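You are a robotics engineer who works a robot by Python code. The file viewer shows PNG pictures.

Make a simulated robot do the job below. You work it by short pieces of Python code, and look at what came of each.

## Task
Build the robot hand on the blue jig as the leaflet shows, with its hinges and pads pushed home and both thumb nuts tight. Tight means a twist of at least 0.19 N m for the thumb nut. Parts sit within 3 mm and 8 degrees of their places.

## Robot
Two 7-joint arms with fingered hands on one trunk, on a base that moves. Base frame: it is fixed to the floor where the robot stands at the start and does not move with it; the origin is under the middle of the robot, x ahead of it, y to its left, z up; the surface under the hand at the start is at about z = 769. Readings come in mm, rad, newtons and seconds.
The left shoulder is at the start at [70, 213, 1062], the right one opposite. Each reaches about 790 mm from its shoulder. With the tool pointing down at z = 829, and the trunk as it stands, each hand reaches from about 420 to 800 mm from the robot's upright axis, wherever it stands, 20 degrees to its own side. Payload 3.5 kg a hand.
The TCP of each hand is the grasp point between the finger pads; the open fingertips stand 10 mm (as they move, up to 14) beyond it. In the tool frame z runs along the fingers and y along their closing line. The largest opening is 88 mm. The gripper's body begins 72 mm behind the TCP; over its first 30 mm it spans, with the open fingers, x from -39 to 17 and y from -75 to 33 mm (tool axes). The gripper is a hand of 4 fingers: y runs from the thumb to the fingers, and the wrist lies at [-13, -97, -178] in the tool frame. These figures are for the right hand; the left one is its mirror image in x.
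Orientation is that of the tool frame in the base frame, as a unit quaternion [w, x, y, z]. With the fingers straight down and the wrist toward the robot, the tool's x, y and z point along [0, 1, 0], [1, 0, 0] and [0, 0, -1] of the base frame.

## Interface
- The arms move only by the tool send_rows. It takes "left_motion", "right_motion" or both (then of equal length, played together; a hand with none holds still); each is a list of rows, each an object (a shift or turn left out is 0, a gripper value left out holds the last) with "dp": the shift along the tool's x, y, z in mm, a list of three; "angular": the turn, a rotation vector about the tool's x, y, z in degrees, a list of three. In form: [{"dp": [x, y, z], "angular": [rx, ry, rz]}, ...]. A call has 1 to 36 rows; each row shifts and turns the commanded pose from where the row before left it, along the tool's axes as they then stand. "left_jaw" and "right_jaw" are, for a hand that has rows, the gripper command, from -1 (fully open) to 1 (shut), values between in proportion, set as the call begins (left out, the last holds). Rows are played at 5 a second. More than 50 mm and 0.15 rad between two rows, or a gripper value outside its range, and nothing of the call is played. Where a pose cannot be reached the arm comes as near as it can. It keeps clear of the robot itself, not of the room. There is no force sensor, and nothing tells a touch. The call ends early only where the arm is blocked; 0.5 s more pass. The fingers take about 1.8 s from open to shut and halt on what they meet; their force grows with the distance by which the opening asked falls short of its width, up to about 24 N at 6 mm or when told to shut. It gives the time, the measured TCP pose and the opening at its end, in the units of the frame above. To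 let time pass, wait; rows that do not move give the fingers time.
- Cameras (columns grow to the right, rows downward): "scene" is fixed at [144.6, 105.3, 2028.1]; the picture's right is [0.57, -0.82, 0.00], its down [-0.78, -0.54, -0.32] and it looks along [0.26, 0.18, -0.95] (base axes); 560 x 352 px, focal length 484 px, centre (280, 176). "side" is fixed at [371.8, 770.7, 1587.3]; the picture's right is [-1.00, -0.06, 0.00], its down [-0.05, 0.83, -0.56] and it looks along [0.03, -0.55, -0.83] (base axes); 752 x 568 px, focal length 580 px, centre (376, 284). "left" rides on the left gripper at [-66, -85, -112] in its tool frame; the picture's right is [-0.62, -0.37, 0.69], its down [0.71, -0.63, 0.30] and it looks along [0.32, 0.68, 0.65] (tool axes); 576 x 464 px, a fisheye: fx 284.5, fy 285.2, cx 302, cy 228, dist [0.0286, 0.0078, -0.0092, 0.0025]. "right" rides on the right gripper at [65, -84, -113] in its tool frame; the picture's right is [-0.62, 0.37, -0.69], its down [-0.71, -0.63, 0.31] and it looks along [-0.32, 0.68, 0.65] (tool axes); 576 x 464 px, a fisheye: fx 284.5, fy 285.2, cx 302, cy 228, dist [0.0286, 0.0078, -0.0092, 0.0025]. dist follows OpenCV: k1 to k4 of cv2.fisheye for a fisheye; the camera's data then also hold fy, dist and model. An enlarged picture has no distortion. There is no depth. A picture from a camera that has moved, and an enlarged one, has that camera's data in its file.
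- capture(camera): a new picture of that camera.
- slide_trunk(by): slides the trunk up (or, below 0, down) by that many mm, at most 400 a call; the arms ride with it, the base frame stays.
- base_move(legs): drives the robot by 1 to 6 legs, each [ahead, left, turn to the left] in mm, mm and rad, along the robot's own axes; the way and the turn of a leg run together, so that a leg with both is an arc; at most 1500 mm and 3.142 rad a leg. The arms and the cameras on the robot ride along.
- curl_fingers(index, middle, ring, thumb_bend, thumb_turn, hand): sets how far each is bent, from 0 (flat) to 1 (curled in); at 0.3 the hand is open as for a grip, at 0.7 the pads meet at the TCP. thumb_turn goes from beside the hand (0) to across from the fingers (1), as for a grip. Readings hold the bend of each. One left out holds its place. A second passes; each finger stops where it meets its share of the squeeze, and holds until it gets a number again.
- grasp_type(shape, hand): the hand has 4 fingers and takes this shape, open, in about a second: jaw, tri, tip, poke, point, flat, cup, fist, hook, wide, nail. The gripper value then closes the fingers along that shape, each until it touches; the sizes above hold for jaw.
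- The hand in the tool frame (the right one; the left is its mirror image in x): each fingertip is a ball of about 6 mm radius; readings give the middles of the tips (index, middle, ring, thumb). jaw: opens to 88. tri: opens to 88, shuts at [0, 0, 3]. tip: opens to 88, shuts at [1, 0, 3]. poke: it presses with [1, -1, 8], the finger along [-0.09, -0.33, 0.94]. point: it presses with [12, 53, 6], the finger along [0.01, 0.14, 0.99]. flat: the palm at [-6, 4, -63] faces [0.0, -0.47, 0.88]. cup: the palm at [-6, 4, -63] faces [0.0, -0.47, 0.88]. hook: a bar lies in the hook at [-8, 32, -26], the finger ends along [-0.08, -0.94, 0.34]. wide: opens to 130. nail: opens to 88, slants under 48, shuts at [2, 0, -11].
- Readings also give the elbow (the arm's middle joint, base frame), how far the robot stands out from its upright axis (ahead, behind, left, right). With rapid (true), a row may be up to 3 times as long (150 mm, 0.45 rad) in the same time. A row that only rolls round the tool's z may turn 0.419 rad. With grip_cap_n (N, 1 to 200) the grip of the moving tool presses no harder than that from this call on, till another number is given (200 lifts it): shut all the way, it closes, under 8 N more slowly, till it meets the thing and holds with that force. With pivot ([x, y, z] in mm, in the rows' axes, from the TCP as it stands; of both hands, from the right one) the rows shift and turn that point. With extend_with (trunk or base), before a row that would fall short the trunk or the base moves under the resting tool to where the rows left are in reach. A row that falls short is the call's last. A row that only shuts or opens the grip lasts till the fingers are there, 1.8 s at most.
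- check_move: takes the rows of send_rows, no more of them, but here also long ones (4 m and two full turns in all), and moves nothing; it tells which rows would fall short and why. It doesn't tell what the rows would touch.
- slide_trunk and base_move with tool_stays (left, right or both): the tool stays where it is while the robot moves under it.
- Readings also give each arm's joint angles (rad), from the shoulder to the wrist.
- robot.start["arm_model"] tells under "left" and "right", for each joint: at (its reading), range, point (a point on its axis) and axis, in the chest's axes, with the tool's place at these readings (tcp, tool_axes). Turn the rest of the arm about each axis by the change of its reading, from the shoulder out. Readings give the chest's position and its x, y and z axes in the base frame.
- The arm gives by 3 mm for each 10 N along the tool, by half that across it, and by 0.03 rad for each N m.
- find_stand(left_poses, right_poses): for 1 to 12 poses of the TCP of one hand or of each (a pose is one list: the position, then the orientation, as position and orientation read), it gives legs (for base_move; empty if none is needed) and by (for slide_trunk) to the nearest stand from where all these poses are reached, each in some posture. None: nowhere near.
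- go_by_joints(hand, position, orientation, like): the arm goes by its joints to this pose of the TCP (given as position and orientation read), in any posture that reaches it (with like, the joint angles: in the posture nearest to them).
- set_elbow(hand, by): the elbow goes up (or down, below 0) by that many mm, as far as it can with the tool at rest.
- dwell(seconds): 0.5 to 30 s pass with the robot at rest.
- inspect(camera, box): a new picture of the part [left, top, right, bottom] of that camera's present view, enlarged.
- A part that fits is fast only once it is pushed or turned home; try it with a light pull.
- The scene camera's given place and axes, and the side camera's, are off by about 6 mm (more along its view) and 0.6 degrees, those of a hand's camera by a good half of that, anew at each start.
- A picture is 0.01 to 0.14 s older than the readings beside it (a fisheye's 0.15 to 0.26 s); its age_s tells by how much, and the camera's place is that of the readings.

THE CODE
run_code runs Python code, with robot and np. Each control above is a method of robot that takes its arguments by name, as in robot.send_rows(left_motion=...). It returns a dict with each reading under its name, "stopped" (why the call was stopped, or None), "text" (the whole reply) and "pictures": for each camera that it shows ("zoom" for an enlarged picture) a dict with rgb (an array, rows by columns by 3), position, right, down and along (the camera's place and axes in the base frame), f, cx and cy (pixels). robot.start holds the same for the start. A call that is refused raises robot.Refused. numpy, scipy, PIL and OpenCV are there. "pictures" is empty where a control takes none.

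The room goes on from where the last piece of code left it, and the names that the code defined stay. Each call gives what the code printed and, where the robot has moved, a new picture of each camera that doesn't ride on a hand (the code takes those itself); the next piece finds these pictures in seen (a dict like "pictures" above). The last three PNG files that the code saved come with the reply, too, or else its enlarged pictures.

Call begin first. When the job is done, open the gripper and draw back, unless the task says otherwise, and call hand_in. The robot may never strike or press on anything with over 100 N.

Request:
begin()

```text
The code runs in /workdir/runs/start0.
t: 0.0
left_position: [354.4, 436.1, 1071.4]
left_orientation: [0.0, 0.707, 0.707, -0.001]
left_finger_gap: 87.7
left_shape: jaw
left_bend: [0.3, 0.3, 0.3, 0.3, 0.97]
left_fingertips: [[-5.1, 49.2, 2.0], [9.3, 50.0, 2.7], [22.5, 49.8, 0.2], [0.4, -50.3, 1.3]]
left_joint angles: [2.964, -0.04, -1.237, 2.012, -0.967, -0.548, -0.445]
left_elbow: [131.5, 228.7, 1352.9]
right_position: [560.1, 48.5, 1062.4]
right_orientation: [0.0, 0.708, 0.707, -0.001]
right_finger_gap: 87.9
right_shape: jaw
right_bend: [0.3, 0.3, 0.3, 0.3, 0.97]
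right_fingertips: [[5.0, 48.7, 1.9], [-9.2, 49.7, 3.2], [-23.0, 50.2, -0.2], [0.0, -51.0, 0.6]]
right_joint angles: [2.489, -0.182, 0.949, 1.192, 1.023, -0.485, -0.145]
right_elbow: [258.3, -139.1, 1278.3]
trunk travel left (down, up): [-625.0, 215.0]
robot x, y, heading: [0.6, -3.6, -0.004]
stands out: [624.0, 265.0, 498.0, 273.0]
chest position: [2.8, 1.3, 1062.4]
chest axes: [[1.0, 0.0, -0.0024], [0.0, 1.0, -0.0014], [0.0024, 0.0014, 1.0]]
at 0 s; pictures: scene, side
```

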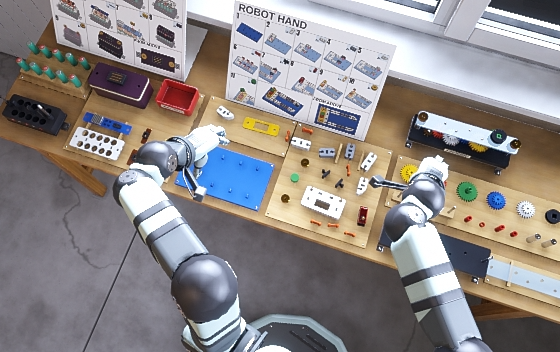

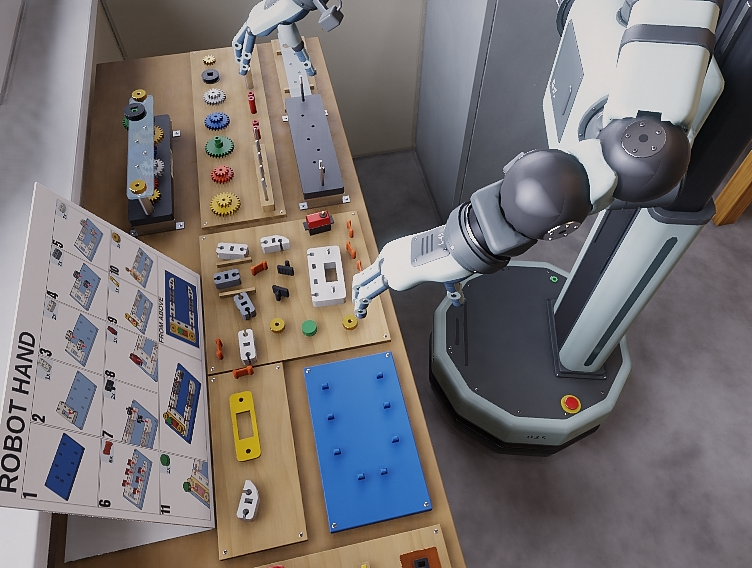

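```python
from PIL import Image
import cv2, json
def save(p,name):
    Image.fromarray(np.asarray(p['rgb']).astype(np.uint8)).save(name)
r=robot.inspect(camera='scene',box=[220,0,400,140])
print(r['text'])
z=r['pictures']['zoom']; print({k:(v if k!='rgb' else v.shape) for k,v in z.items()})
save(z,'a.png')
r=robot.inspect(camera='side',box=[0,180,220,530])
save(r['pictures']['zoom'],'b.png')
r=robot.inspect(camera='side',box=[190,200,450,560])
save(r['pictures']['zoom'],'c.png')
print(robot.start.keys())
print(robot.start['arm_model'])
```

```text
2.51 times; it has an f, cx and cy of its own
{'position': array([ 144.6,  105.3, 2028.1]), 'right': array([ 0.572 , -0.8202,  0.    ]), 'down': array([-0.7764, -0.5414, -0.3227]), 'along': array([ 0.2647,  0.1846, -0.9465]), 'f': 1215.8, 'cx': 204.6, 'cy': 442.5, 'age_s': 0.094, 'rgb': (352, 560, 3)}
dict_keys(['stopped', 'text', 't', 'left_position', 'left_orientation', 'left_finger_gap', 'left_shape', 'left_bend', 'left_fingertips', 'left_joint angles', 'left_elbow', 'right_position', 'right_orientation', 'right_finger_gap', 'right_shape', 'right_bend', 'right_fingertips', 'right_joint angles', 'right_elbow', 'trunk travel left (down, up)', 'robot x, y, heading', 'stands out', 'chest position', 'chest axes', 'pictures', 'arm_model'])
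{'left': {'at': [2.96392, -0.03944, -1.23674, 2.01202, -0.96691, -0.54803, -0.44558], 'range': [[-1.15192, 2.96706], [-0.40143, 2.56563], [-2.56563, 2.56563], [0.03491, 2.51327], [-1.46608, 1.46608], [-2.00713, 2.00713], [-3.00197, 3.00197]], 'point': [[67.4, 143.9, 0.5], [67.4, 211.4, 0.6], [82.8, 207.7, 87.7], [128.4, 226.6, 290.4], [186.5, 430.2, 219.0], [250.9, 446.5, 190.4], [284.2, 446.6, 146.6]], 'axis': [[0.0, -1.0, -0.0014], [-0.9847, -0.0003, 0.1744], [-0.1743, 0.0408, -0.9839], [-0.928, 0.3274, 0.178], [0.2982, 0.3662, 0.8815], [0.3431, -0.9029, 0.259], [-0.605, -0.0014, 0.7963]], 'slides': [False, False, False, False, False, False, False], 'tcp': [348.5, 434.2, 12.9], 'tool_axes': [[0.0001, 1.0, 0.0019], [1.0, -0.0001, 0.0039], [0.0039, 0.0019, -1.0]]}, 'right': {'at': [2.48849, -0.18117, 0.94876, 1.19189, 1.02259, -0.4852, -0.14504], 'range': [[-1.15192, 2.96706], [-0.40143, 2.56563], [-2.56563, 2.56563], [0.03491, 2.51327], [-1.46608, 1.46608], [-2.00713, 2.00713], [-3.00197, 3.00197]], 'point': [[67.4, -146.9, 0.1], [67.4, -214.4, 0.0], [120.2, -198.6, 69.3], [254.1, -138.4, 217.5], [392.1, 37.2, 211.3], [457.3, 32.4, 180.6], [490.6, 32.5, 136.8]], 'axis': [[0.0, -1.0, -0.0014], [0.7957, 0.0009, -0.6057], [0.5958, 0.1791, 0.7829], [-0.7103, 0.5725, 0.4095], [-0.4148, 0.1296, -0.9006], [-0.1152, -0.9893, -0.0893], [0.6049, 0.0014, -0.7963]], 'slides': [False, False, False, False, False, False, False], 'tcp': [554.9, 45.3, 3.2], 'tool_axes': [[0.0, 1.0, 0.0018], [1.0, 0.0, 0.0039], [0.0039, 0.0018, -1.0]]}}
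at 0 s; pictures: a.png, b.png, c.png
```

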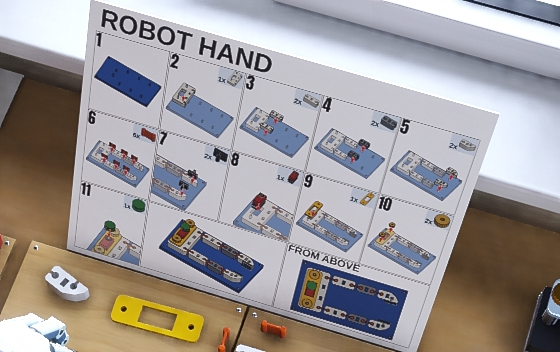

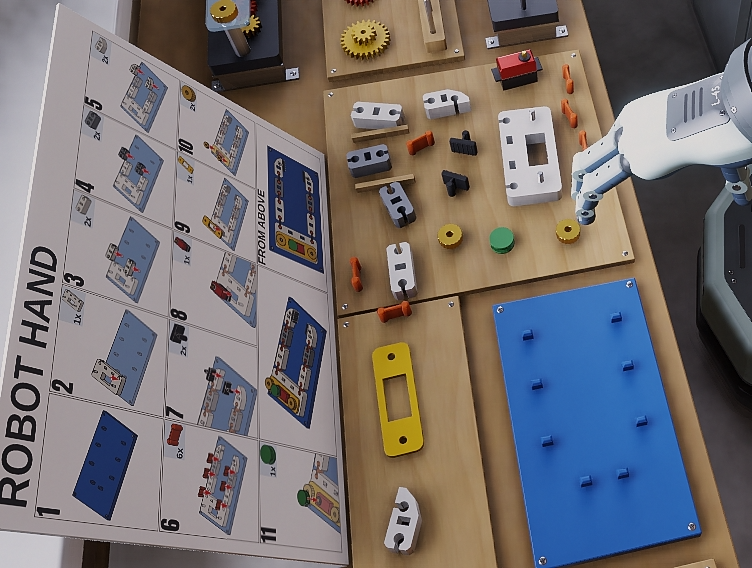

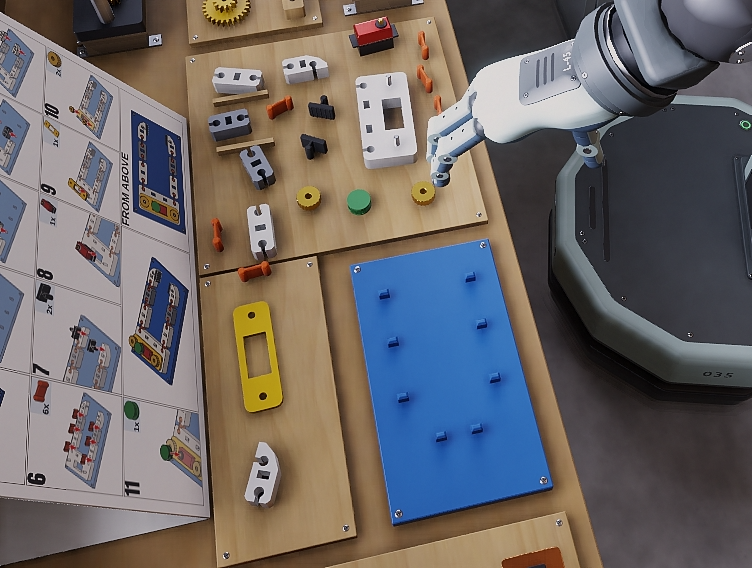

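```python
def zoom(cam,box,name=None):
    r=robot.inspect(camera=cam,box=list(map(int,box)))
    z=r['pictures']['zoom']
    if name: save(z,name)
    return z
z1=zoom('scene',[228,8,322,68],'a.png')
z2=zoom('scene',[300,25,394,85],'b.png')
z3=zoom('scene',[222,55,316,115],'c.png')
print(z1['f'])
```

```text
2836.9
at 0 s; pictures: a.png, b.png, c.png
```

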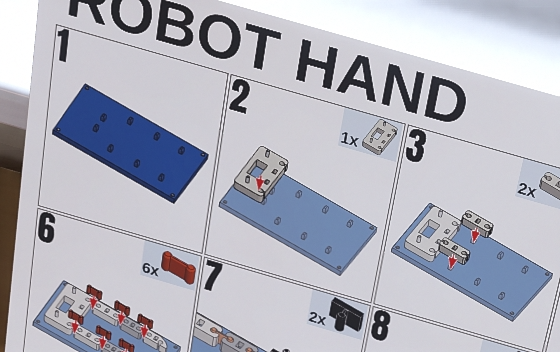

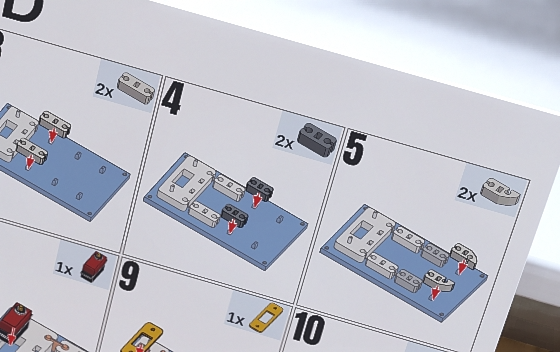

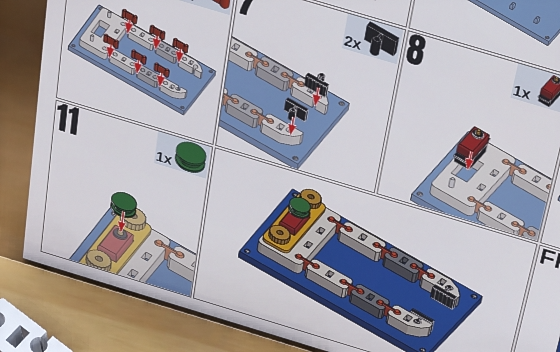

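```python
z1=zoom('scene',[295,60,389,120],'a.png')
z2=zoom('scene',[295,85,389,145],'b.png')
z3=zoom('side',[135,250,225,370],'c.png')
```

```text
at 0 s; pictures: a.png, b.png, c.png
```

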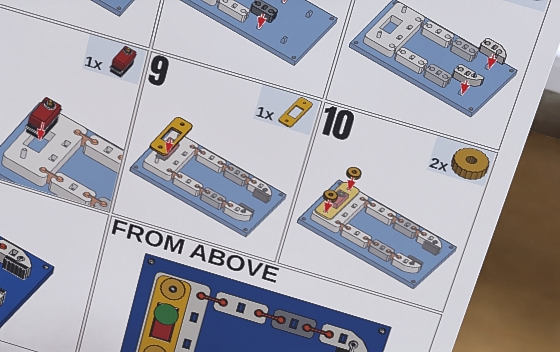

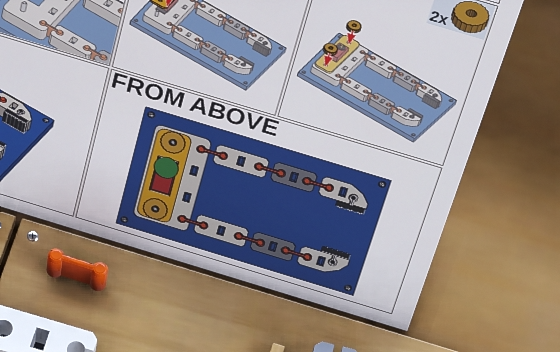

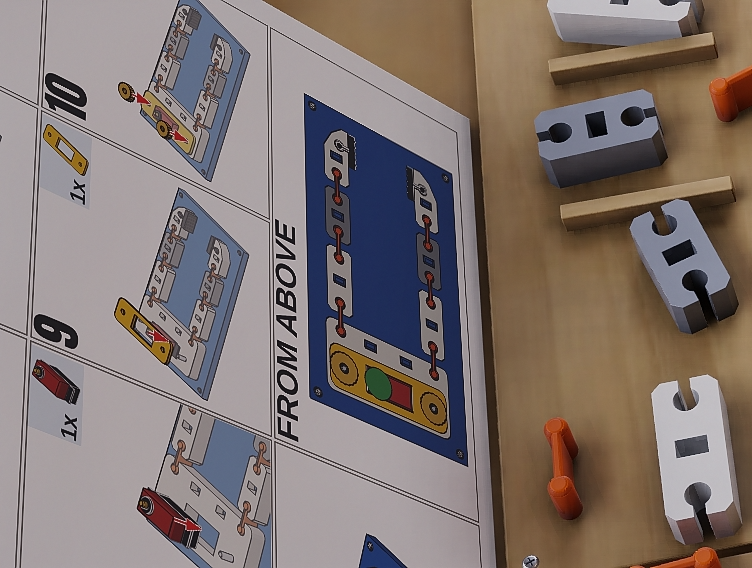

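```python
z1=zoom('side',[200,225,325,320],'a.png')
z2=zoom('side',[275,200,400,295],'b.png')
z3=zoom('side',[200,290,325,385],'c.png')
```

```text
at 0 s; pictures: a.png, b.png, c.png
```

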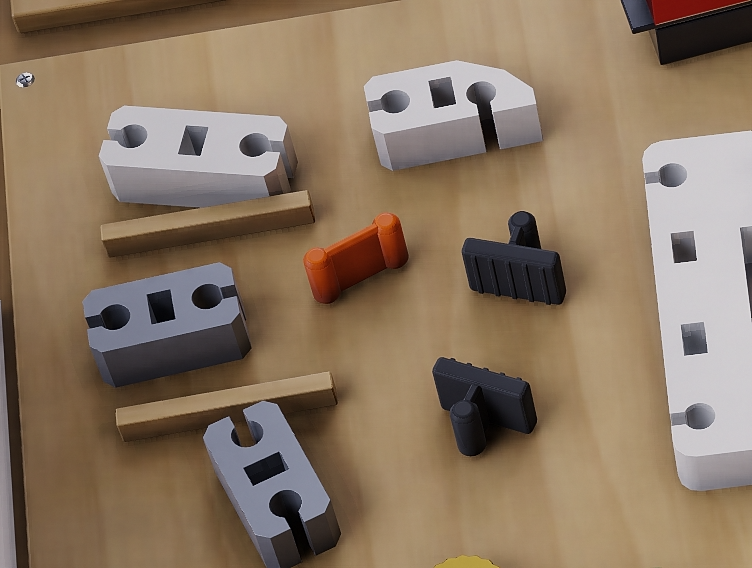

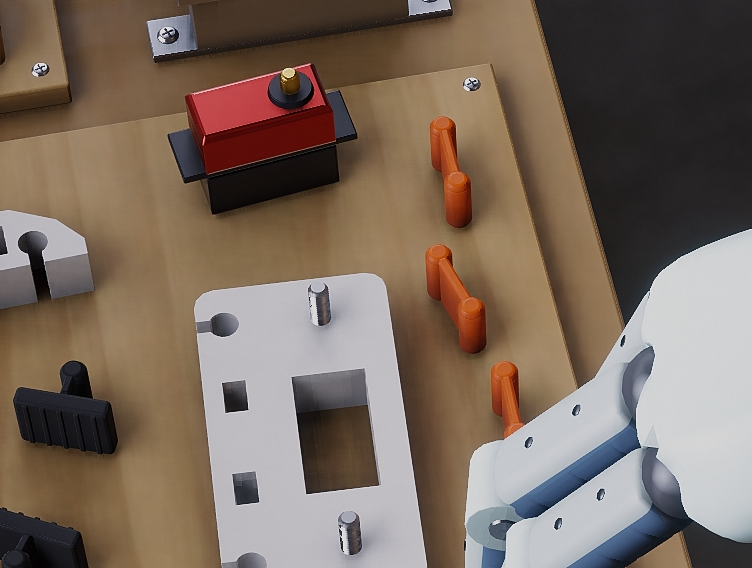

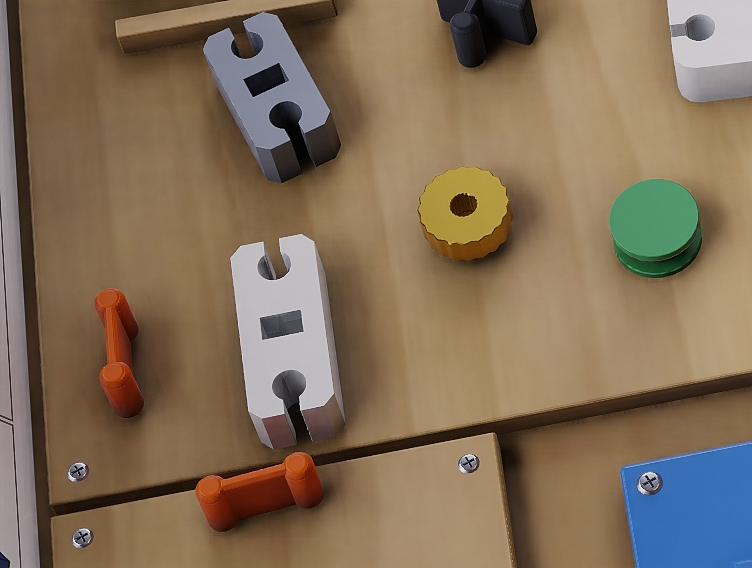

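```python
z1=zoom('scene',[280,120,385,186],'a.png')
z2=zoom('scene',[275,170,385,240],'b.png')
z3=zoom('scene',[170,95,300,215],'c.png')
```

```text
at 0 s; pictures: a.png, b.png, c.png
```

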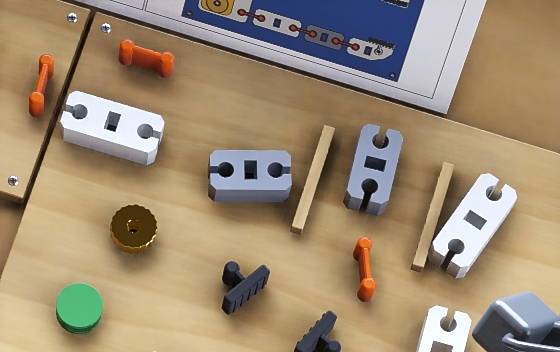

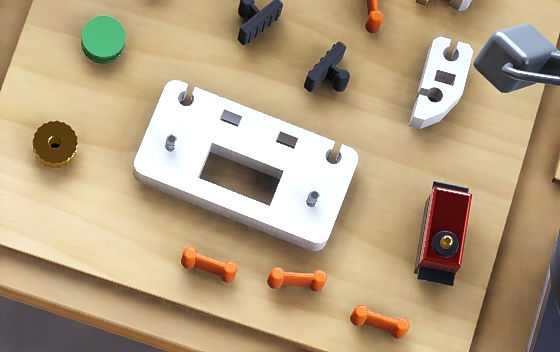

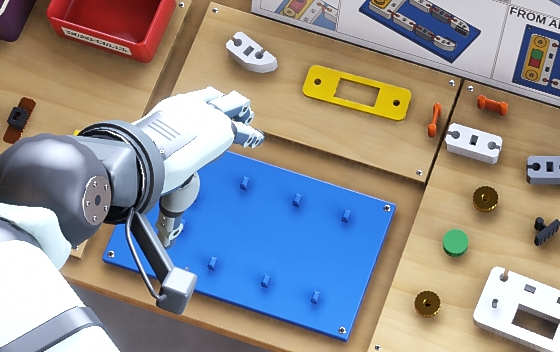

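```python
from scipy.spatial.transform import Rotation as Rot
import time
np.set_printoptions(precision=2,suppress=True,linewidth=160)
def ray(p,u,v):
    if p.get('model')=='fisheye' or ('dist' in p and p['dist'] is not None and np.any(np.array(p['dist'])!=0)):
        K=np.array([[p['f'],0,p['cx']],[0,p.get('fy',p['f']),p['cy']],[0,0,1]],float)
        xy=cv2.fisheye.undistortPoints(np.array([[[u,v]]],float),K,np.array(p['dist'],float))[0,0]
    else:
        xy=np.array([(u-p['cx'])/p['f'],(v-p['cy'])/p.get('fy',p['f'])])
    d=np.array(p['right'])*xy[0]+np.array(p['down'])*xy[1]+np.array(p['along'])
    return np.array(p['position'],float),d/np.linalg.norm(d)
def onz(p,u,v,z):
    o,d=ray(p,u,v); return o+d*(z-o[2])/d[2]
def tri(*rays):
    A=np.zeros((3,3));b=np.zeros(3)
    for o,d in rays:
        M=np.eye(3)-np.outer(d,d);A+=M;b+=M@o
    x=np.linalg.solve(A,b)
    return x,[float(np.linalg.norm(np.cross(x-o,d))) for o,d in rays]
S=robot.start['pictures']
sc,sd=S['scene'],S['side']
for n,a,b in [('jigFR',(272,163),(388,353)),('nut1',(305,162),(277,324)),('nut2',(285,198),(349,321)),('green',(295,177),(309,326)),('servo',(362,217),(323,213))]:
    print(n,tri(ray(sc,*a),ray(sd,*b)))
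print([onz(sd,*uv,775) for uv in [(309,372),(388,356),(427,508),(334,526)]])
print([onz(sc,*uv,775) for uv in [(270,165),(256,208),(182,182)]])
for c in ['left','right']:
    r=robot.capture(camera=c); p=r['pictures'][c]; save(p,c+'.png'); print({k:(v if k!='rgb' else v.shape) for k,v in p.items()})
```

```text
jigFR (array([428.95, 384.05, 876.94]), [56.21889098698452, 56.21889098698445])
nut1 (array([563.02, 316.43, 777.04]), [4.23591580668575, 4.235915806685795])
nut2 (array([447.46, 303.29, 775.86]), [3.6591095705683356, 3.659109570568498])
green (array([511.9 , 315.13, 773.93]), [4.441776697816511, 4.441776697816162])
servo (array([510.39, 105.52, 808.04]), [4.712488734116137, 4.712488734116171])
[array([497.22, 397.33, 775.  ]), array([377.97, 362.84, 775.  ]), array([314.67, 585.36, 775.  ]), array([436.68, 615.51, 775.  ])]
[array([505.56, 390.67, 775.  ]), array([384.04, 350.62, 775.  ]), array([328.05, 558.94, 775.  ])]
{'position': array([ 268.4,  371.2, 1183.2]), 'right': array([-0.37, -0.62, -0.69]), 'down': array([-0.63,  0.71, -0.3 ]), 'along': array([ 0.68,  0.32, -0.65]), 'f': 284.5, 'cx': 302.0, 'cy': 228.0, 'fy': 285.2, 'dist': array([ 0.03,  0.01, -0.01,  0.  ]), 'model': 'fisheye', 'age_s': 0.187, 'rgb': (464, 576, 3)}
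{'position': array([ 476.4,  114. , 1175.4]), 'right': array([ 0.37, -0.62,  0.69]), 'down': array([-0.63, -0.72, -0.3 ]), 'along': array([ 0.68, -0.33, -0.65]), 'f': 284.5, 'cx': 302.0, 'cy': 228.0, 'fy': 285.2, 'dist': array([ 0.03,  0.01, -0.01,  0.  ]), 'model': 'fisheye', 'age_s': 0.198, 'rgb': (464, 576, 3)}
at 0 s; pictures: left.png, right.png
```

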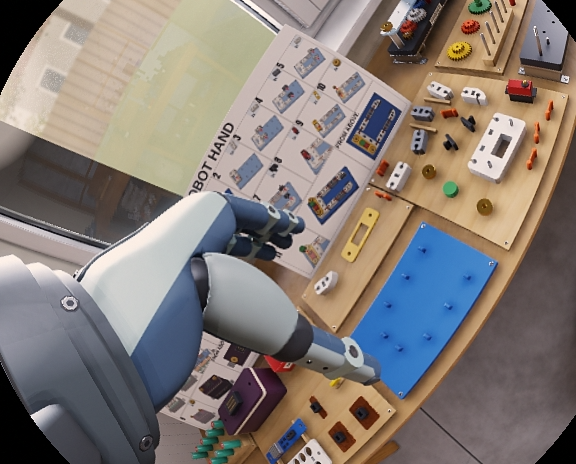

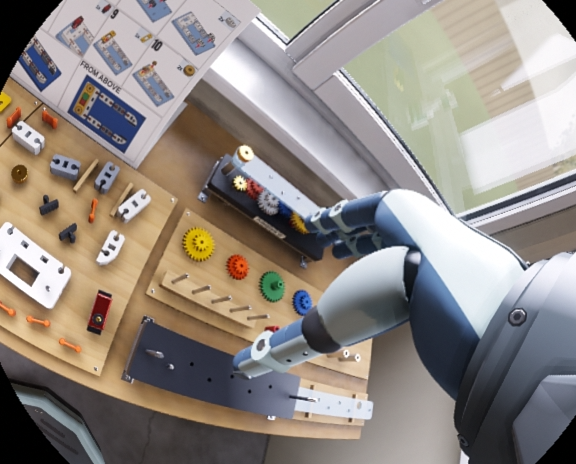

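```python
from scipy.optimize import least_squares
AM=robot.start['arm_model']
def fk(h,q,full=False):
    m=AM[h]; R=np.eye(3); t=np.zeros(3); pts=[]
    for i in range(7):
        a=np.array(m['axis'][i]);a/=np.linalg.norm(a);p=np.array(m['point'][i])
        pts.append(R@p+t)
        Ri=Rot.from_rotvec(a*(q[i]-m['at'][i])).as_matrix()
        t=R@(p-Ri@p)+t; R=R@Ri
    P=R@np.array(m['tcp'])+t; RR=R@np.array(m['tool_axes']).T
    return (P,RR,pts) if full else (P,RR)
def Rdown(yaw):  # yaw deg: direction of tool y (thumb->fingers) in base frame
    c,s=np.cos(np.radians(yaw)),np.sin(np.radians(yaw))
    return np.array([[-s,c,0],[c,s,0],[0,0,-1]]).T
def ik(h,P,R,q0):
    rg=np.array(AM[h]['range'])
    def f(q):
        p,r=fk(h,q); return np.r_[p-P,200*Rot.from_matrix(r@R.T).as_rotvec(),0.5*(q-q0)]
    s=least_squares(f,np.clip(q0,rg[:,0]+.06,rg[:,1]-.06),bounds=(rg[:,0]+.05,rg[:,1]-.05),max_nfev=40)
    return s.x,np.linalg.norm(s.fun[:6])
def yawrange(h,P):
    q0=np.array(AM[h]['at'])
    q,e=ik(h,P,Rdown(0),q0)
    if e>2: return None
    out=[]
    for sg in(-1,1):
        qq=q.copy();y=0
        while abs(y)<200:
            q2,e=ik(h,P,Rdown(y+sg*15),qq)
            if e>2 or np.abs(q2-qq).max()>0.9:break
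            qq=q2;y+=sg*15
        out.append(y)
    return out
t0=time.time()
for dz in (-270,-400):
  for x in (450,550,650):
    print(dz,x,[(y,yawrange('right',np.array([x,y,dz]))) for y in (-400,-200,0,150)])
print(time.time()-t0)
```

```text
-270 450 [(-400, [-210, 195]), (-200, [-210, 195]), (0, [-45, 210]), (150, None)]
-270 550 [(-400, [-150, 90]), (-200, [-105, 210]), (0, [-45, 135]), (150, [0, 90])]
-270 650 [(-400, [-90, 45]), (-200, [-90, 75]), (0, [-15, 75]), (150, None)]
-400 450 [(-400, [-210, 210]), (-200, [-210, 210]), (0, [-30, 180]), (150, [-15, 120])]
-400 550 [(-400, [-120, 75]), (-200, [-135, 120]), (0, [-75, 105]), (150, [0, 75])]
-400 650 [(-400, [-60, 15]), (-200, [-60, 60]), (0, [0, 45]), (150, None)]
25.762890577316284
at 0 s; pictures: none, as the robot has not moved
```

```python
def _rv(a,th):
    K=np.array([[0,-a[2],a[1]],[a[2],0,-a[0]],[-a[1],a[0],0]]);return np.eye(3)+np.sin(th)*K+(1-np.cos(th))*K@K
_A={h:(np.array(AM[h]['axis'])/np.linalg.norm(AM[h]['axis'],axis=1)[:,None],np.array(AM[h]['point']),np.array(AM[h]['at']),np.array(AM[h]['range'])) for h in AM}
def fkJ(h,q):
    ax,pt,at,rg=_A[h];R=np.eye(3);t=np.zeros(3);ps=[];as_=[]
    for i in range(7):
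        ps.append(R@pt[i]+t);as_.append(R@ax[i])
        Ri=_rv(ax[i],q[i]-at[i]);t=R@(pt[i]-Ri@pt[i])+t;R=R@Ri
    P=R@np.array(AM[h]['tcp'])+t;RR=R@np.array(AM[h]['tool_axes']).T
    ps=np.array(ps);as_=np.array(as_)
    return P,RR,np.vstack([np.cross(as_,P-ps).T,200*as_.T]),ps
def ik2(h,P,R,q0,n=25):
    rg=_A[h][3];q=q0.copy();mid=rg.mean(1);half=(rg[:,1]-rg[:,0])/2
    for it in range(n):
        p,r,J,_=fkJ(h,q);M=R@r.T
        e=np.r_[P-p,200*Rot.from_matrix(M).as_rotvec()]
        Jp=J.T@np.linalg.inv(J@J.T+25*np.eye(6))
        u=(q-mid)/half
        dq=Jp@e+(np.eye(7)-Jp@J)@(-0.15*u**5)*(it<n-5)
        dq*=min(1,0.25/max(1e-9,np.abs(dq).max()))
        q=np.clip(q+dq,rg[:,0]+.03,rg[:,1]-.03)
    return q,np.linalg.norm(e)
def yawrange(h,P):
    q,e=ik2(h,P,Rdown(30),np.array(AM[h]['at']),60)
    if e>2: return None
    out=[]
    for sg in(-1,1):
        qq=q.copy();y=30
        while abs(y)<210:
            q2,e=ik2(h,P,Rdown(y+sg*15),qq,12)
            if e>2 or np.abs(q2-qq).max()>0.7:break
            qq=q2;y+=sg*15
        out.append(y)
    return out
t0=time.time()
for dz in (-275,-380,-480):
  for x in (400,480,560,640):
    print(dz,x,[(y,yawrange('right',np.array([x,y,dz]))) for y in (-500,-350,-200,-50,50)])
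print(time.time()-t0)
```

```text
-275 400 [(-500, [-60, 195]), (-350, [-210, 180]), (-200, [-195, 195]), (-50, [-60, 195]), (50, [-15, 180])]
-275 480 [(-500, [-180, 90]), (-350, [-210, 210]), (-200, [-210, 210]), (-50, [-60, 210]), (50, [-15, 165])]
-275 560 [(-500, [-120, 45]), (-350, [-150, 105]), (-200, [-105, 150]), (-50, [-45, 135]), (50, [-15, 120])]
-275 640 [(-500, None), (-350, [-75, 60]), (-200, [-60, 75]), (-50, [-30, 75]), (50, [0, 75])]
-380 400 [(-500, [-210, 180]), (-350, [-210, 195]), (-200, [0, 180]), (-50, [-45, 180]), (50, [-15, 165])]
-380 480 [(-500, [-150, 75]), (-350, [-210, 210]), (-200, [-210, 210]), (-50, [-60, 210]), (50, [-30, 150])]
-380 560 [(-500, [-90, 30]), (-350, [-120, 90]), (-200, [-120, 120]), (-50, [-45, 105]), (50, [-15, 105])]
-380 640 [(-500, None), (-350, [-60, 45]), (-200, [-60, 60]), (-50, [-30, 60]), (50, [15, 45])]
-480 400 [(-500, [-135, 75]), (-350, [-210, 210]), (-200, [-30, 195]), (-50, [-75, 180]), (50, [-90, 150])]
-480 480 [(-500, [-105, 45]), (-350, [-105, 105]), (-200, [-75, 165]), (-50, [-105, 135]), (50, [-45, 120])]
-480 560 [(-500, None), (-350, [-75, 60]), (-200, [-90, 75]), (-50, [-60, 90]), (50, [-30, 75])]
-480 640 [(-500, None), (-350, None), (-200, [-30, 30]), (-50, [0, 30]), (50, None)]
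8.719619512557983
at 0 s; pictures: none, as the robot has not moved
```

```python
ST=dict(robot.start)
def upd(r):
    for k,v in r.items():
        if k not in('pictures','text'): ST[k]=v
    if r.get('stopped'): print('STOPPED:',r['stopped'],'|',r['text'][:400])
    return r
def q2R(q): return Rot.from_quat([q[1],q[2],q[3],q[0]]).as_matrix()
def R2q(R):
    x,y,z,w=Rot.from_matrix(R).as_quat(); return [float(w),float(x),float(y),float(z)]
def pose(h='right'): return np.array(ST[h+'_position'],float),q2R(ST[h+'_orientation'])
def mkrows(P0,R0,P1,R1,step=25,astep=7,n=None):
    rv=Rot.from_matrix(R0.T@R1).as_rotvec()
    if n is None: n=int(max(1,np.ceil(np.linalg.norm(P1-P0)/step),np.ceil(np.degrees(np.linalg.norm(rv))/astep)))
    rows=[];R=R0.copy();dR=Rot.from_rotvec(rv/n).as_matrix()
    for i in range(n):
        rows.append({'dp':[float(x) for x in R.T@((P1-P0)/n)],'angular':[float(x) for x in np.degrees(rv/n)]});R=R@dR
    return rows
P0,R0=pose()
rows=mkrows(P0,R0,np.array([450,-200,1000.]),Rdown(0))
print(robot.check_move(right_motion=rows)['text'])
r=upd(robot.send_rows(right_motion=rows)); print(r['text']); print(r['right_position'],r['right_orientation'], list(r['pictures']))
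```

```text
every row is in reach
right fingertips at the last pose, as now bent (base frame): [[498.0, -196.0, 998.0], [499.0, -210.0, 997.0], [499.0, -224.0, 1000.0], [399.0, -201.0, 999.0]]
t: 3.5
left_position: [354.0, 435.9, 1071.7]
left_orientation: [0.0, 0.707, 0.707, -0.001]
left_finger_gap: 87.7
left_shape: jaw
left_bend: [0.3, 0.3, 0.3, 0.3, 0.97]
left_fingertips: [[-5.1, 49.2, 2.0], [9.3, 50.0, 2.7], [22.5, 49.8, 0.2], [0.4, -50.3, 1.3]]
left_joint angles: [2.964, -0.037, -1.236, 2.007, -0.967, -0.552, -0.443]
left_elbow: [131.5, 228.7, 1352.9]
right_position: [448.5, -200.2, 998.8]
right_orientation: [0.0, 0.708, 0.707, 0.0]
right_finger_gap: 87.9
right_shape: jaw
right_bend: [0.3, 0.3, 0.3, 0.3, 0.97]
right_fingertips: [[5.0, 48.7, 1.9], [-9.2, 49.7, 3.2], [-23.0, 50.2, -0.2], [0.0, -51.0, 0.6]]
right_joint angles: [2.766, 0.726, 0.813, 2.236, 1.038, -0.099, -0.19]
right_elbow: [173.5, -391.9, 1272.4]
right joints allow a turn about the tool's z of: [1.92, -3.665]
trunk travel left (down, up): [-625.0, 215.0]
robot x, y, heading: [0.6, -3.6, -0.004]
stands out: [512.0, 265.0, 497.0, 468.0]
chest position: [2.9, 0.1, 1060.3]
chest axes: [[1.0, 0.0, -0.002], [0.0, 1.0, -0.0001], [0.002, 0.0001, 1.0]]
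[448.5, -200.2, 998.8] [0.0, 0.708, 0.707, 0.0] []
at 4 s; pictures: scene, side
```

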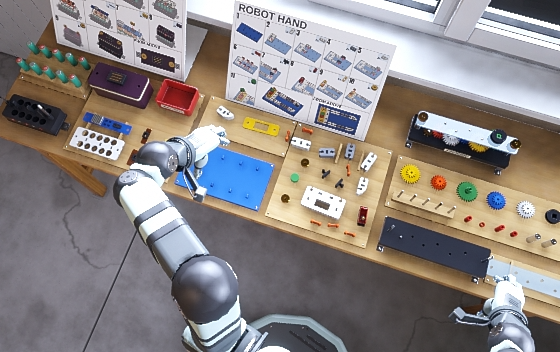

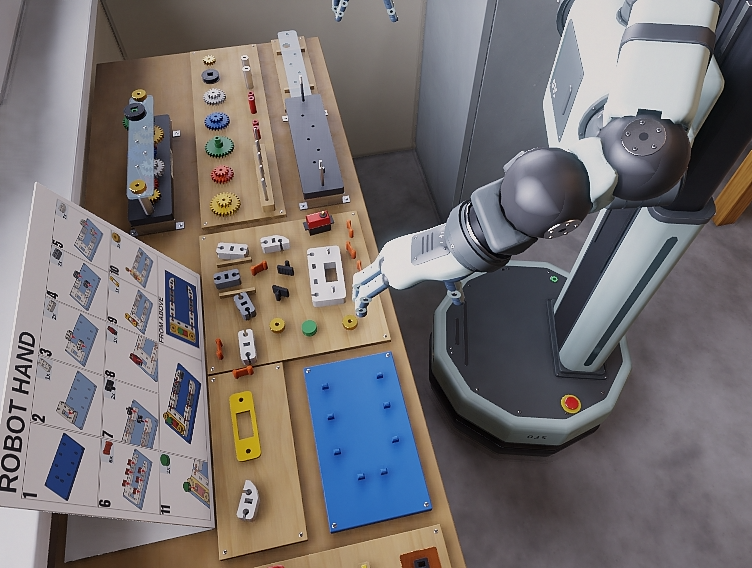

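```python
TH=np.radians(15.7)
RT=np.array([[np.cos(TH),-np.sin(TH),0],[np.sin(TH),np.cos(TH),0],[0,0,1]])  # table->base
r=upd(robot.base_move(legs=[[0,0,float(TH)],[50,480,0]])); print(r['text']); print(list(r['pictures']))
```

```text
t: 7.8
left_position: [134.5, 996.2, 1072.8]
left_orientation: [0.0, 0.602, 0.799, -0.002]
left_finger_gap: 87.7
left_shape: jaw
left_bend: [0.3, 0.3, 0.3, 0.3, 0.97]
left_fingertips: [[-5.1, 49.2, 2.0], [9.3, 50.0, 2.7], [22.5, 49.8, 0.2], [0.4, -50.3, 1.3]]
left_joint angles: [2.964, -0.037, -1.236, 2.007, -0.967, -0.552, -0.443]
left_elbow: [-20.5, 736.5, 1349.1]
right_position: [402.0, 409.1, 1000.3]
right_orientation: [0.001, 0.602, 0.799, 0.0]
right_finger_gap: 87.9
right_shape: jaw
right_bend: [0.3, 0.3, 0.3, 0.3, 0.97]
right_fingertips: [[5.0, 48.7, 1.9], [-9.2, 49.7, 3.2], [-23.0, 50.2, -0.2], [0.0, -51.0, 0.6]]
right_joint angles: [2.768, 0.728, 0.815, 2.238, 1.04, -0.101, -0.188]
right_elbow: [193.3, 150.2, 1274.3]
trunk travel left (down, up): [-625.0, 215.0]
robot x, y, heading: [-84.1, 477.0, 0.279]
stands out: [512.0, 265.0, 498.0, 467.0]
chest position: [-82.5, 480.2, 1060.5]
chest axes: [[0.9614, 0.2753, -0.0018], [-0.2753, 0.9614, -0.0008], [0.0016, 0.0012, 1.0]]
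[]
at 8 s; pictures: scene, side
```

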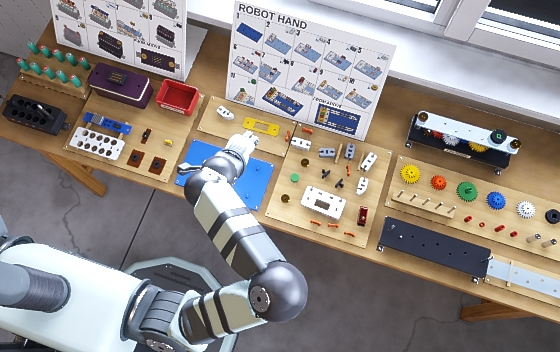

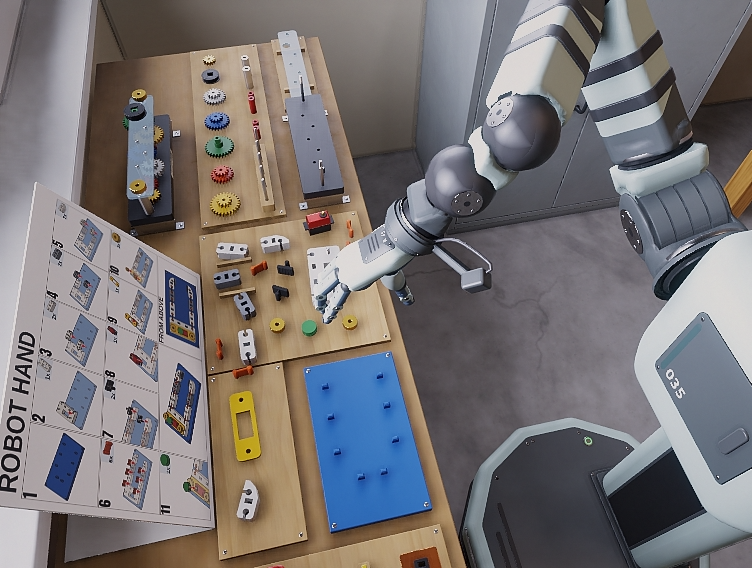

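```python
def poseT(h='right'):
    P,R=pose(h); return RT.T@P,RT.T@R
def yawof(R): return np.degrees(np.arctan2(R[1,1],R[0,1]))
def show(h='right'):
    P,R=poseT(h); y=yawof(R); tl=np.degrees(Rot.from_matrix(R@Rdown(y).T).as_rotvec())
    print('T',P,'yaw %.2f'%y,'tilt',tl[:2],'gap',ST[h+'_finger_gap'],'t',ST['t'])
for i in range(3):
    upd(robot.send_rows(right_motion=[{'dp':[0,0,0]}])); show()
for d in ([0,1,0],[0,1,0],[0,1,0],[0,-1,0],[0,-1,0],[0,-1,0],[0.3,0,0],[0.3,0,0],[0.3,0,0],[0.3,0,0],[-1.2,0,0],[0,0,10],[0,0,-10]):
    upd(robot.send_rows(right_motion=[{'dp':d}])); print(d,end=' ');show()
r=upd(robot.dwell(seconds=1));show()
r=robot.capture(camera='right'); save(r['pictures']['right'],'a.png'); print(r['text'])
z=zoom('right',[200,200,400,360],'b.png'); print({k:(v if k!='rgb' else v.shape) for k,v in z.items()})
print(r['pictures']['right']['position'].tolist(),r['pictures']['right']['right'].tolist(),r['pictures']['right']['dist'].tolist())
```

```text
T [ 496.78  283.24 1000.  ] yaw 0.31 tilt [-0.09 -0.07] gap 87.9 t 8.0
T [ 496.67  283.58 1000.  ] yaw 0.31 tilt [-0.09 -0.07] gap 87.9 t 8.3
T [ 496.61  283.39 1000.  ] yaw 0.31 tilt [-0.09 -0.07] gap 87.9 t 8.6
[0, 1, 0] T [ 498.77  284.03 1000.3 ] yaw 0.31 tilt [-0.09 -0.07] gap 87.9 t 9.1
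[0, 1, 0] T [ 498.54  282.85 1000.8 ] yaw 0.31 tilt [-0.09 -0.07] gap 87.9 t 9.6
[0, 1, 0] T [500.18 283.53 999.9 ] yaw 0.31 tilt [-0.09 -0.07] gap 87.9 t 10.1
[0, -1, 0] T [ 499.77  282.81 1000.8 ] yaw 0.31 tilt [-0.09 -0.07] gap 87.9 t 10.6
[0, -1, 0] T [ 498.15  284.41 1000.  ] yaw 0.31 tilt [-0.09 -0.07] gap 87.9 t 11.3
[0, -1, 0] T [497.37 283.49 998.7 ] yaw 0.31 tilt [-0.09 -0.07] gap 87.9 t 12.0
[0.3, 0, 0] T [497.3  282.88 998.6 ] yaw 0.31 tilt [-0.09 -0.07] gap 87.9 t 12.7
[0.3, 0, 0] T [ 496.79  283.65 1000.4 ] yaw 0.31 tilt [-0.09 -0.07] gap 87.9 t 13.0
[0.3, 0, 0] T [496.99 284.74 999.3 ] yaw 0.31 tilt [-0.09 -0.07] gap 87.9 t 13.4
[0.3, 0, 0] T [496.92 284.86 999.2 ] yaw 0.31 tilt [-0.09 -0.07] gap 87.9 t 13.7
[-1.2, 0, 0] T [496.44 282.4  999.6 ] yaw 0.31 tilt [-0.09 -0.07] gap 87.9 t 14.2
[0, 0, 10] T [497.21 284.05 987.9 ] yaw 0.31 tilt [0. 0.] gap 87.9 t 14.8
[0, 0, -10] T [497.54 285.21 999.5 ] yaw 0.31 tilt [-0.09 -0.07] gap 87.9 t 15.5
T [497.97 284.88 999.2 ] yaw 0.31 tilt [-0.09 -0.07] gap 87.9 t 16.5
taken
{'position': array([ 303.7,  447.2, 1112.1]), 'right': array([ 0.53, -0.49,  0.69]), 'down': array([-0.41, -0.86, -0.31]), 'along': array([ 0.75, -0.12, -0.65]), 'f': 734.2, 'cx': 294.0, 'cy': 135.5, 'age_s': 0.19, 'rgb': (576, 576, 3)}
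[303.7, 447.2, 1112.1] [0.5257, -0.4942, 0.6924] [0.0286, 0.0078, -0.0092, 0.0025]
at 16 s; pictures: scene, side, a.png, b.png
```

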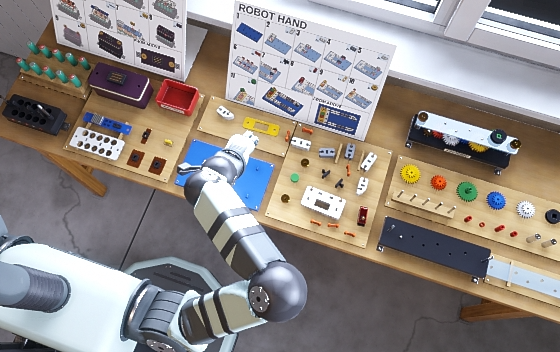

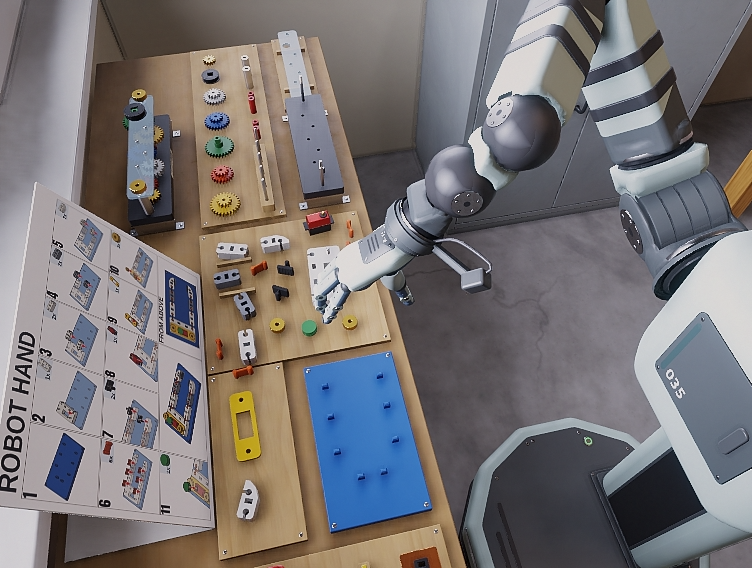

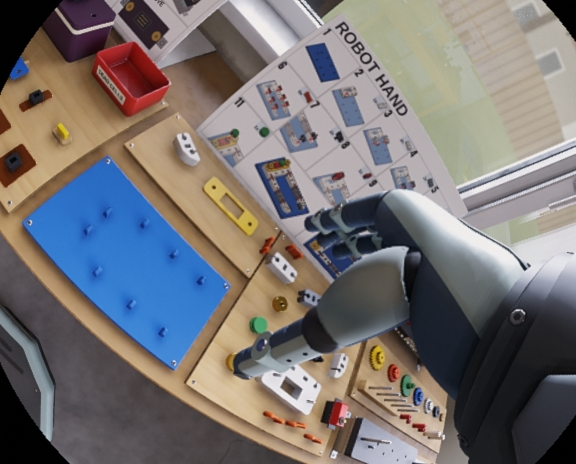

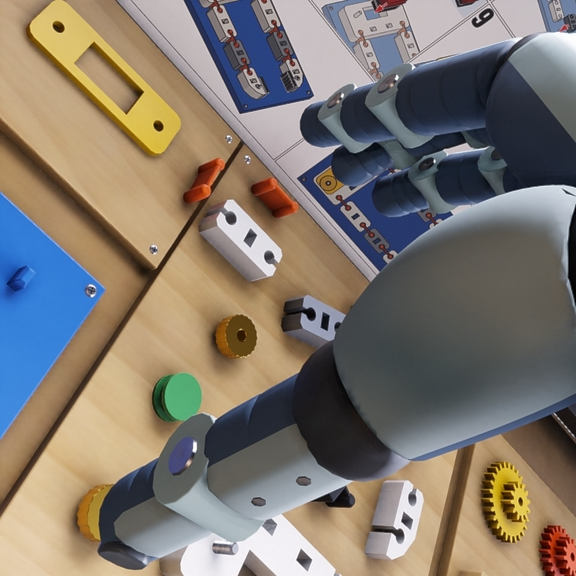

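```python
def tile(ims,name,cols=None,scale=1.0):
    ims=[np.asarray(i['rgb'] if isinstance(i,dict) else i).astype(np.uint8) for i in ims]
    if scale!=1: ims=[cv2.resize(i,None,fx=scale,fy=scale,interpolation=cv2.INTER_AREA) for i in ims]
    cols=cols or len(ims); H=max(i.shape[0] for i in ims);W=max(i.shape[1] for i in ims)
    rows=-(-len(ims)//cols); out=np.zeros((rows*H,cols*W,3),np.uint8)
    for k,i in enumerate(ims): out[k//cols*H:k//cols*H+i.shape[0],k%cols*W:k%cols*W+i.shape[1]]=i
    Image.fromarray(out).save(name)
def jaw(v,h='right',n=1,**kw):
    return upd(robot.send_rows(**{h+'_motion':[{'dp':[0,0,0]}]*n,h+'_jaw':float(v)},**kw))
A=[];B=[]
for sh in ['tri','tip','nail']:
    r=upd(robot.grasp_type(shape=sh,hand='right')); print(sh,r['right_fingertips'],r['right_finger_gap'],r['right_bend'])
    for v in (0,0.5,0.85):
        r=jaw(v); r=upd(robot.dwell(seconds=0.5));print('  ',v,r['right_fingertips'],r['right_finger_gap'],r['right_bend'])
    A.append(zoom('right',[220,200,380,360]));B.append(zoom('side',[290,200,450,330]))
tile(A,'a.png',scale=0.8);tile(B,'b.png',scale=0.65)
```

```text
tri [[7.4, 48.5, 2.1], [-6.3, 49.8, 3.3], [-20.9, -6.5, -44.9], [0.0, -51.0, 0.6]] 86.3 [0.31, 0.3, 0.93, 0.3, 0.97]
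   0 [[7.4, 28.1, 2.6], [-7.3, 27.8, 3.7], [-21.3, -6.2, -45.8], [0.1, -29.3, 1.7]] 43.5 [0.5, 0.49, 0.95, 0.5, 1.0]
   0.5 [[7.5, 15.7, 2.8], [-6.9, 16.8, 4.2], [-20.8, -6.0, -46.1], [-0.5, -18.5, 3.0]] 21.0 [0.61, 0.6, 0.95, 0.61, 1.0]
   0.85 [[7.5, 8.3, 3.3], [-7.1, 9.7, 4.5], [-21.2, -6.0, -46.0], [-0.1, -9.8, 2.6]] 5.9 [0.66, 0.66, 0.95, 0.67, 1.0]
tip [[0.4, 48.4, 1.8], [-7.1, -3.7, -39.5], [-21.2, -6.0, -46.0], [0.0, -49.2, 2.1]] 82.9 [0.31, 0.92, 0.95, 0.34, 0.98]
   0 [[-0.4, 28.3, 2.1], [-7.2, -2.5, -38.9], [-20.9, -6.5, -46.0], [0.3, -27.6, 2.7]] 43.0 [0.5, 0.93, 0.95, 0.5, 1.0]
   0.5 [[-0.1, 16.0, 2.7], [-7.3, -3.1, -39.7], [-21.1, -6.5, -46.3], [0.3, -17.4, 2.2]] 20.9 [0.6, 0.93, 0.95, 0.6, 1.0]
   0.85 [[1.3, 9.3, 3.0], [-7.0, -2.8, -40.9], [-20.5, -6.0, -46.0], [0.1, -10.5, 2.2]] 6.7 [0.67, 0.93, 0.95, 0.67, 1.0]
nail [[0.0, 45.8, 3.4], [-7.0, -2.8, -40.9], [-20.5, -6.0, -46.0], [0.2, -50.2, 1.3]] 79.9 [0.32, 0.93, 0.95, 0.33, 0.97]
   0 [[1.0, 28.4, -10.1], [-7.0, -2.8, -40.9], [-20.7, -5.8, -46.6], [-0.3, -28.5, -11.5]] 43.7 [0.57, 0.93, 0.95, 0.38, 1.0]
   0.5 [[1.6, 16.7, -9.9], [-7.5, -2.7, -40.1], [-20.7, -5.8, -46.6], [2.0, -17.8, -12.1]] 22.5 [0.71, 0.93, 0.95, 0.5, 1.0]
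   0.85 [[3.2, 9.0, -10.7], [-7.5, -2.7, -40.1], [-20.7, -5.8, -46.6], [1.9, -10.1, -11.6]] 7.1 [0.74, 0.93, 0.95, 0.5, 1.0]
at 37 s; pictures: scene, side, a.png, b.png
```

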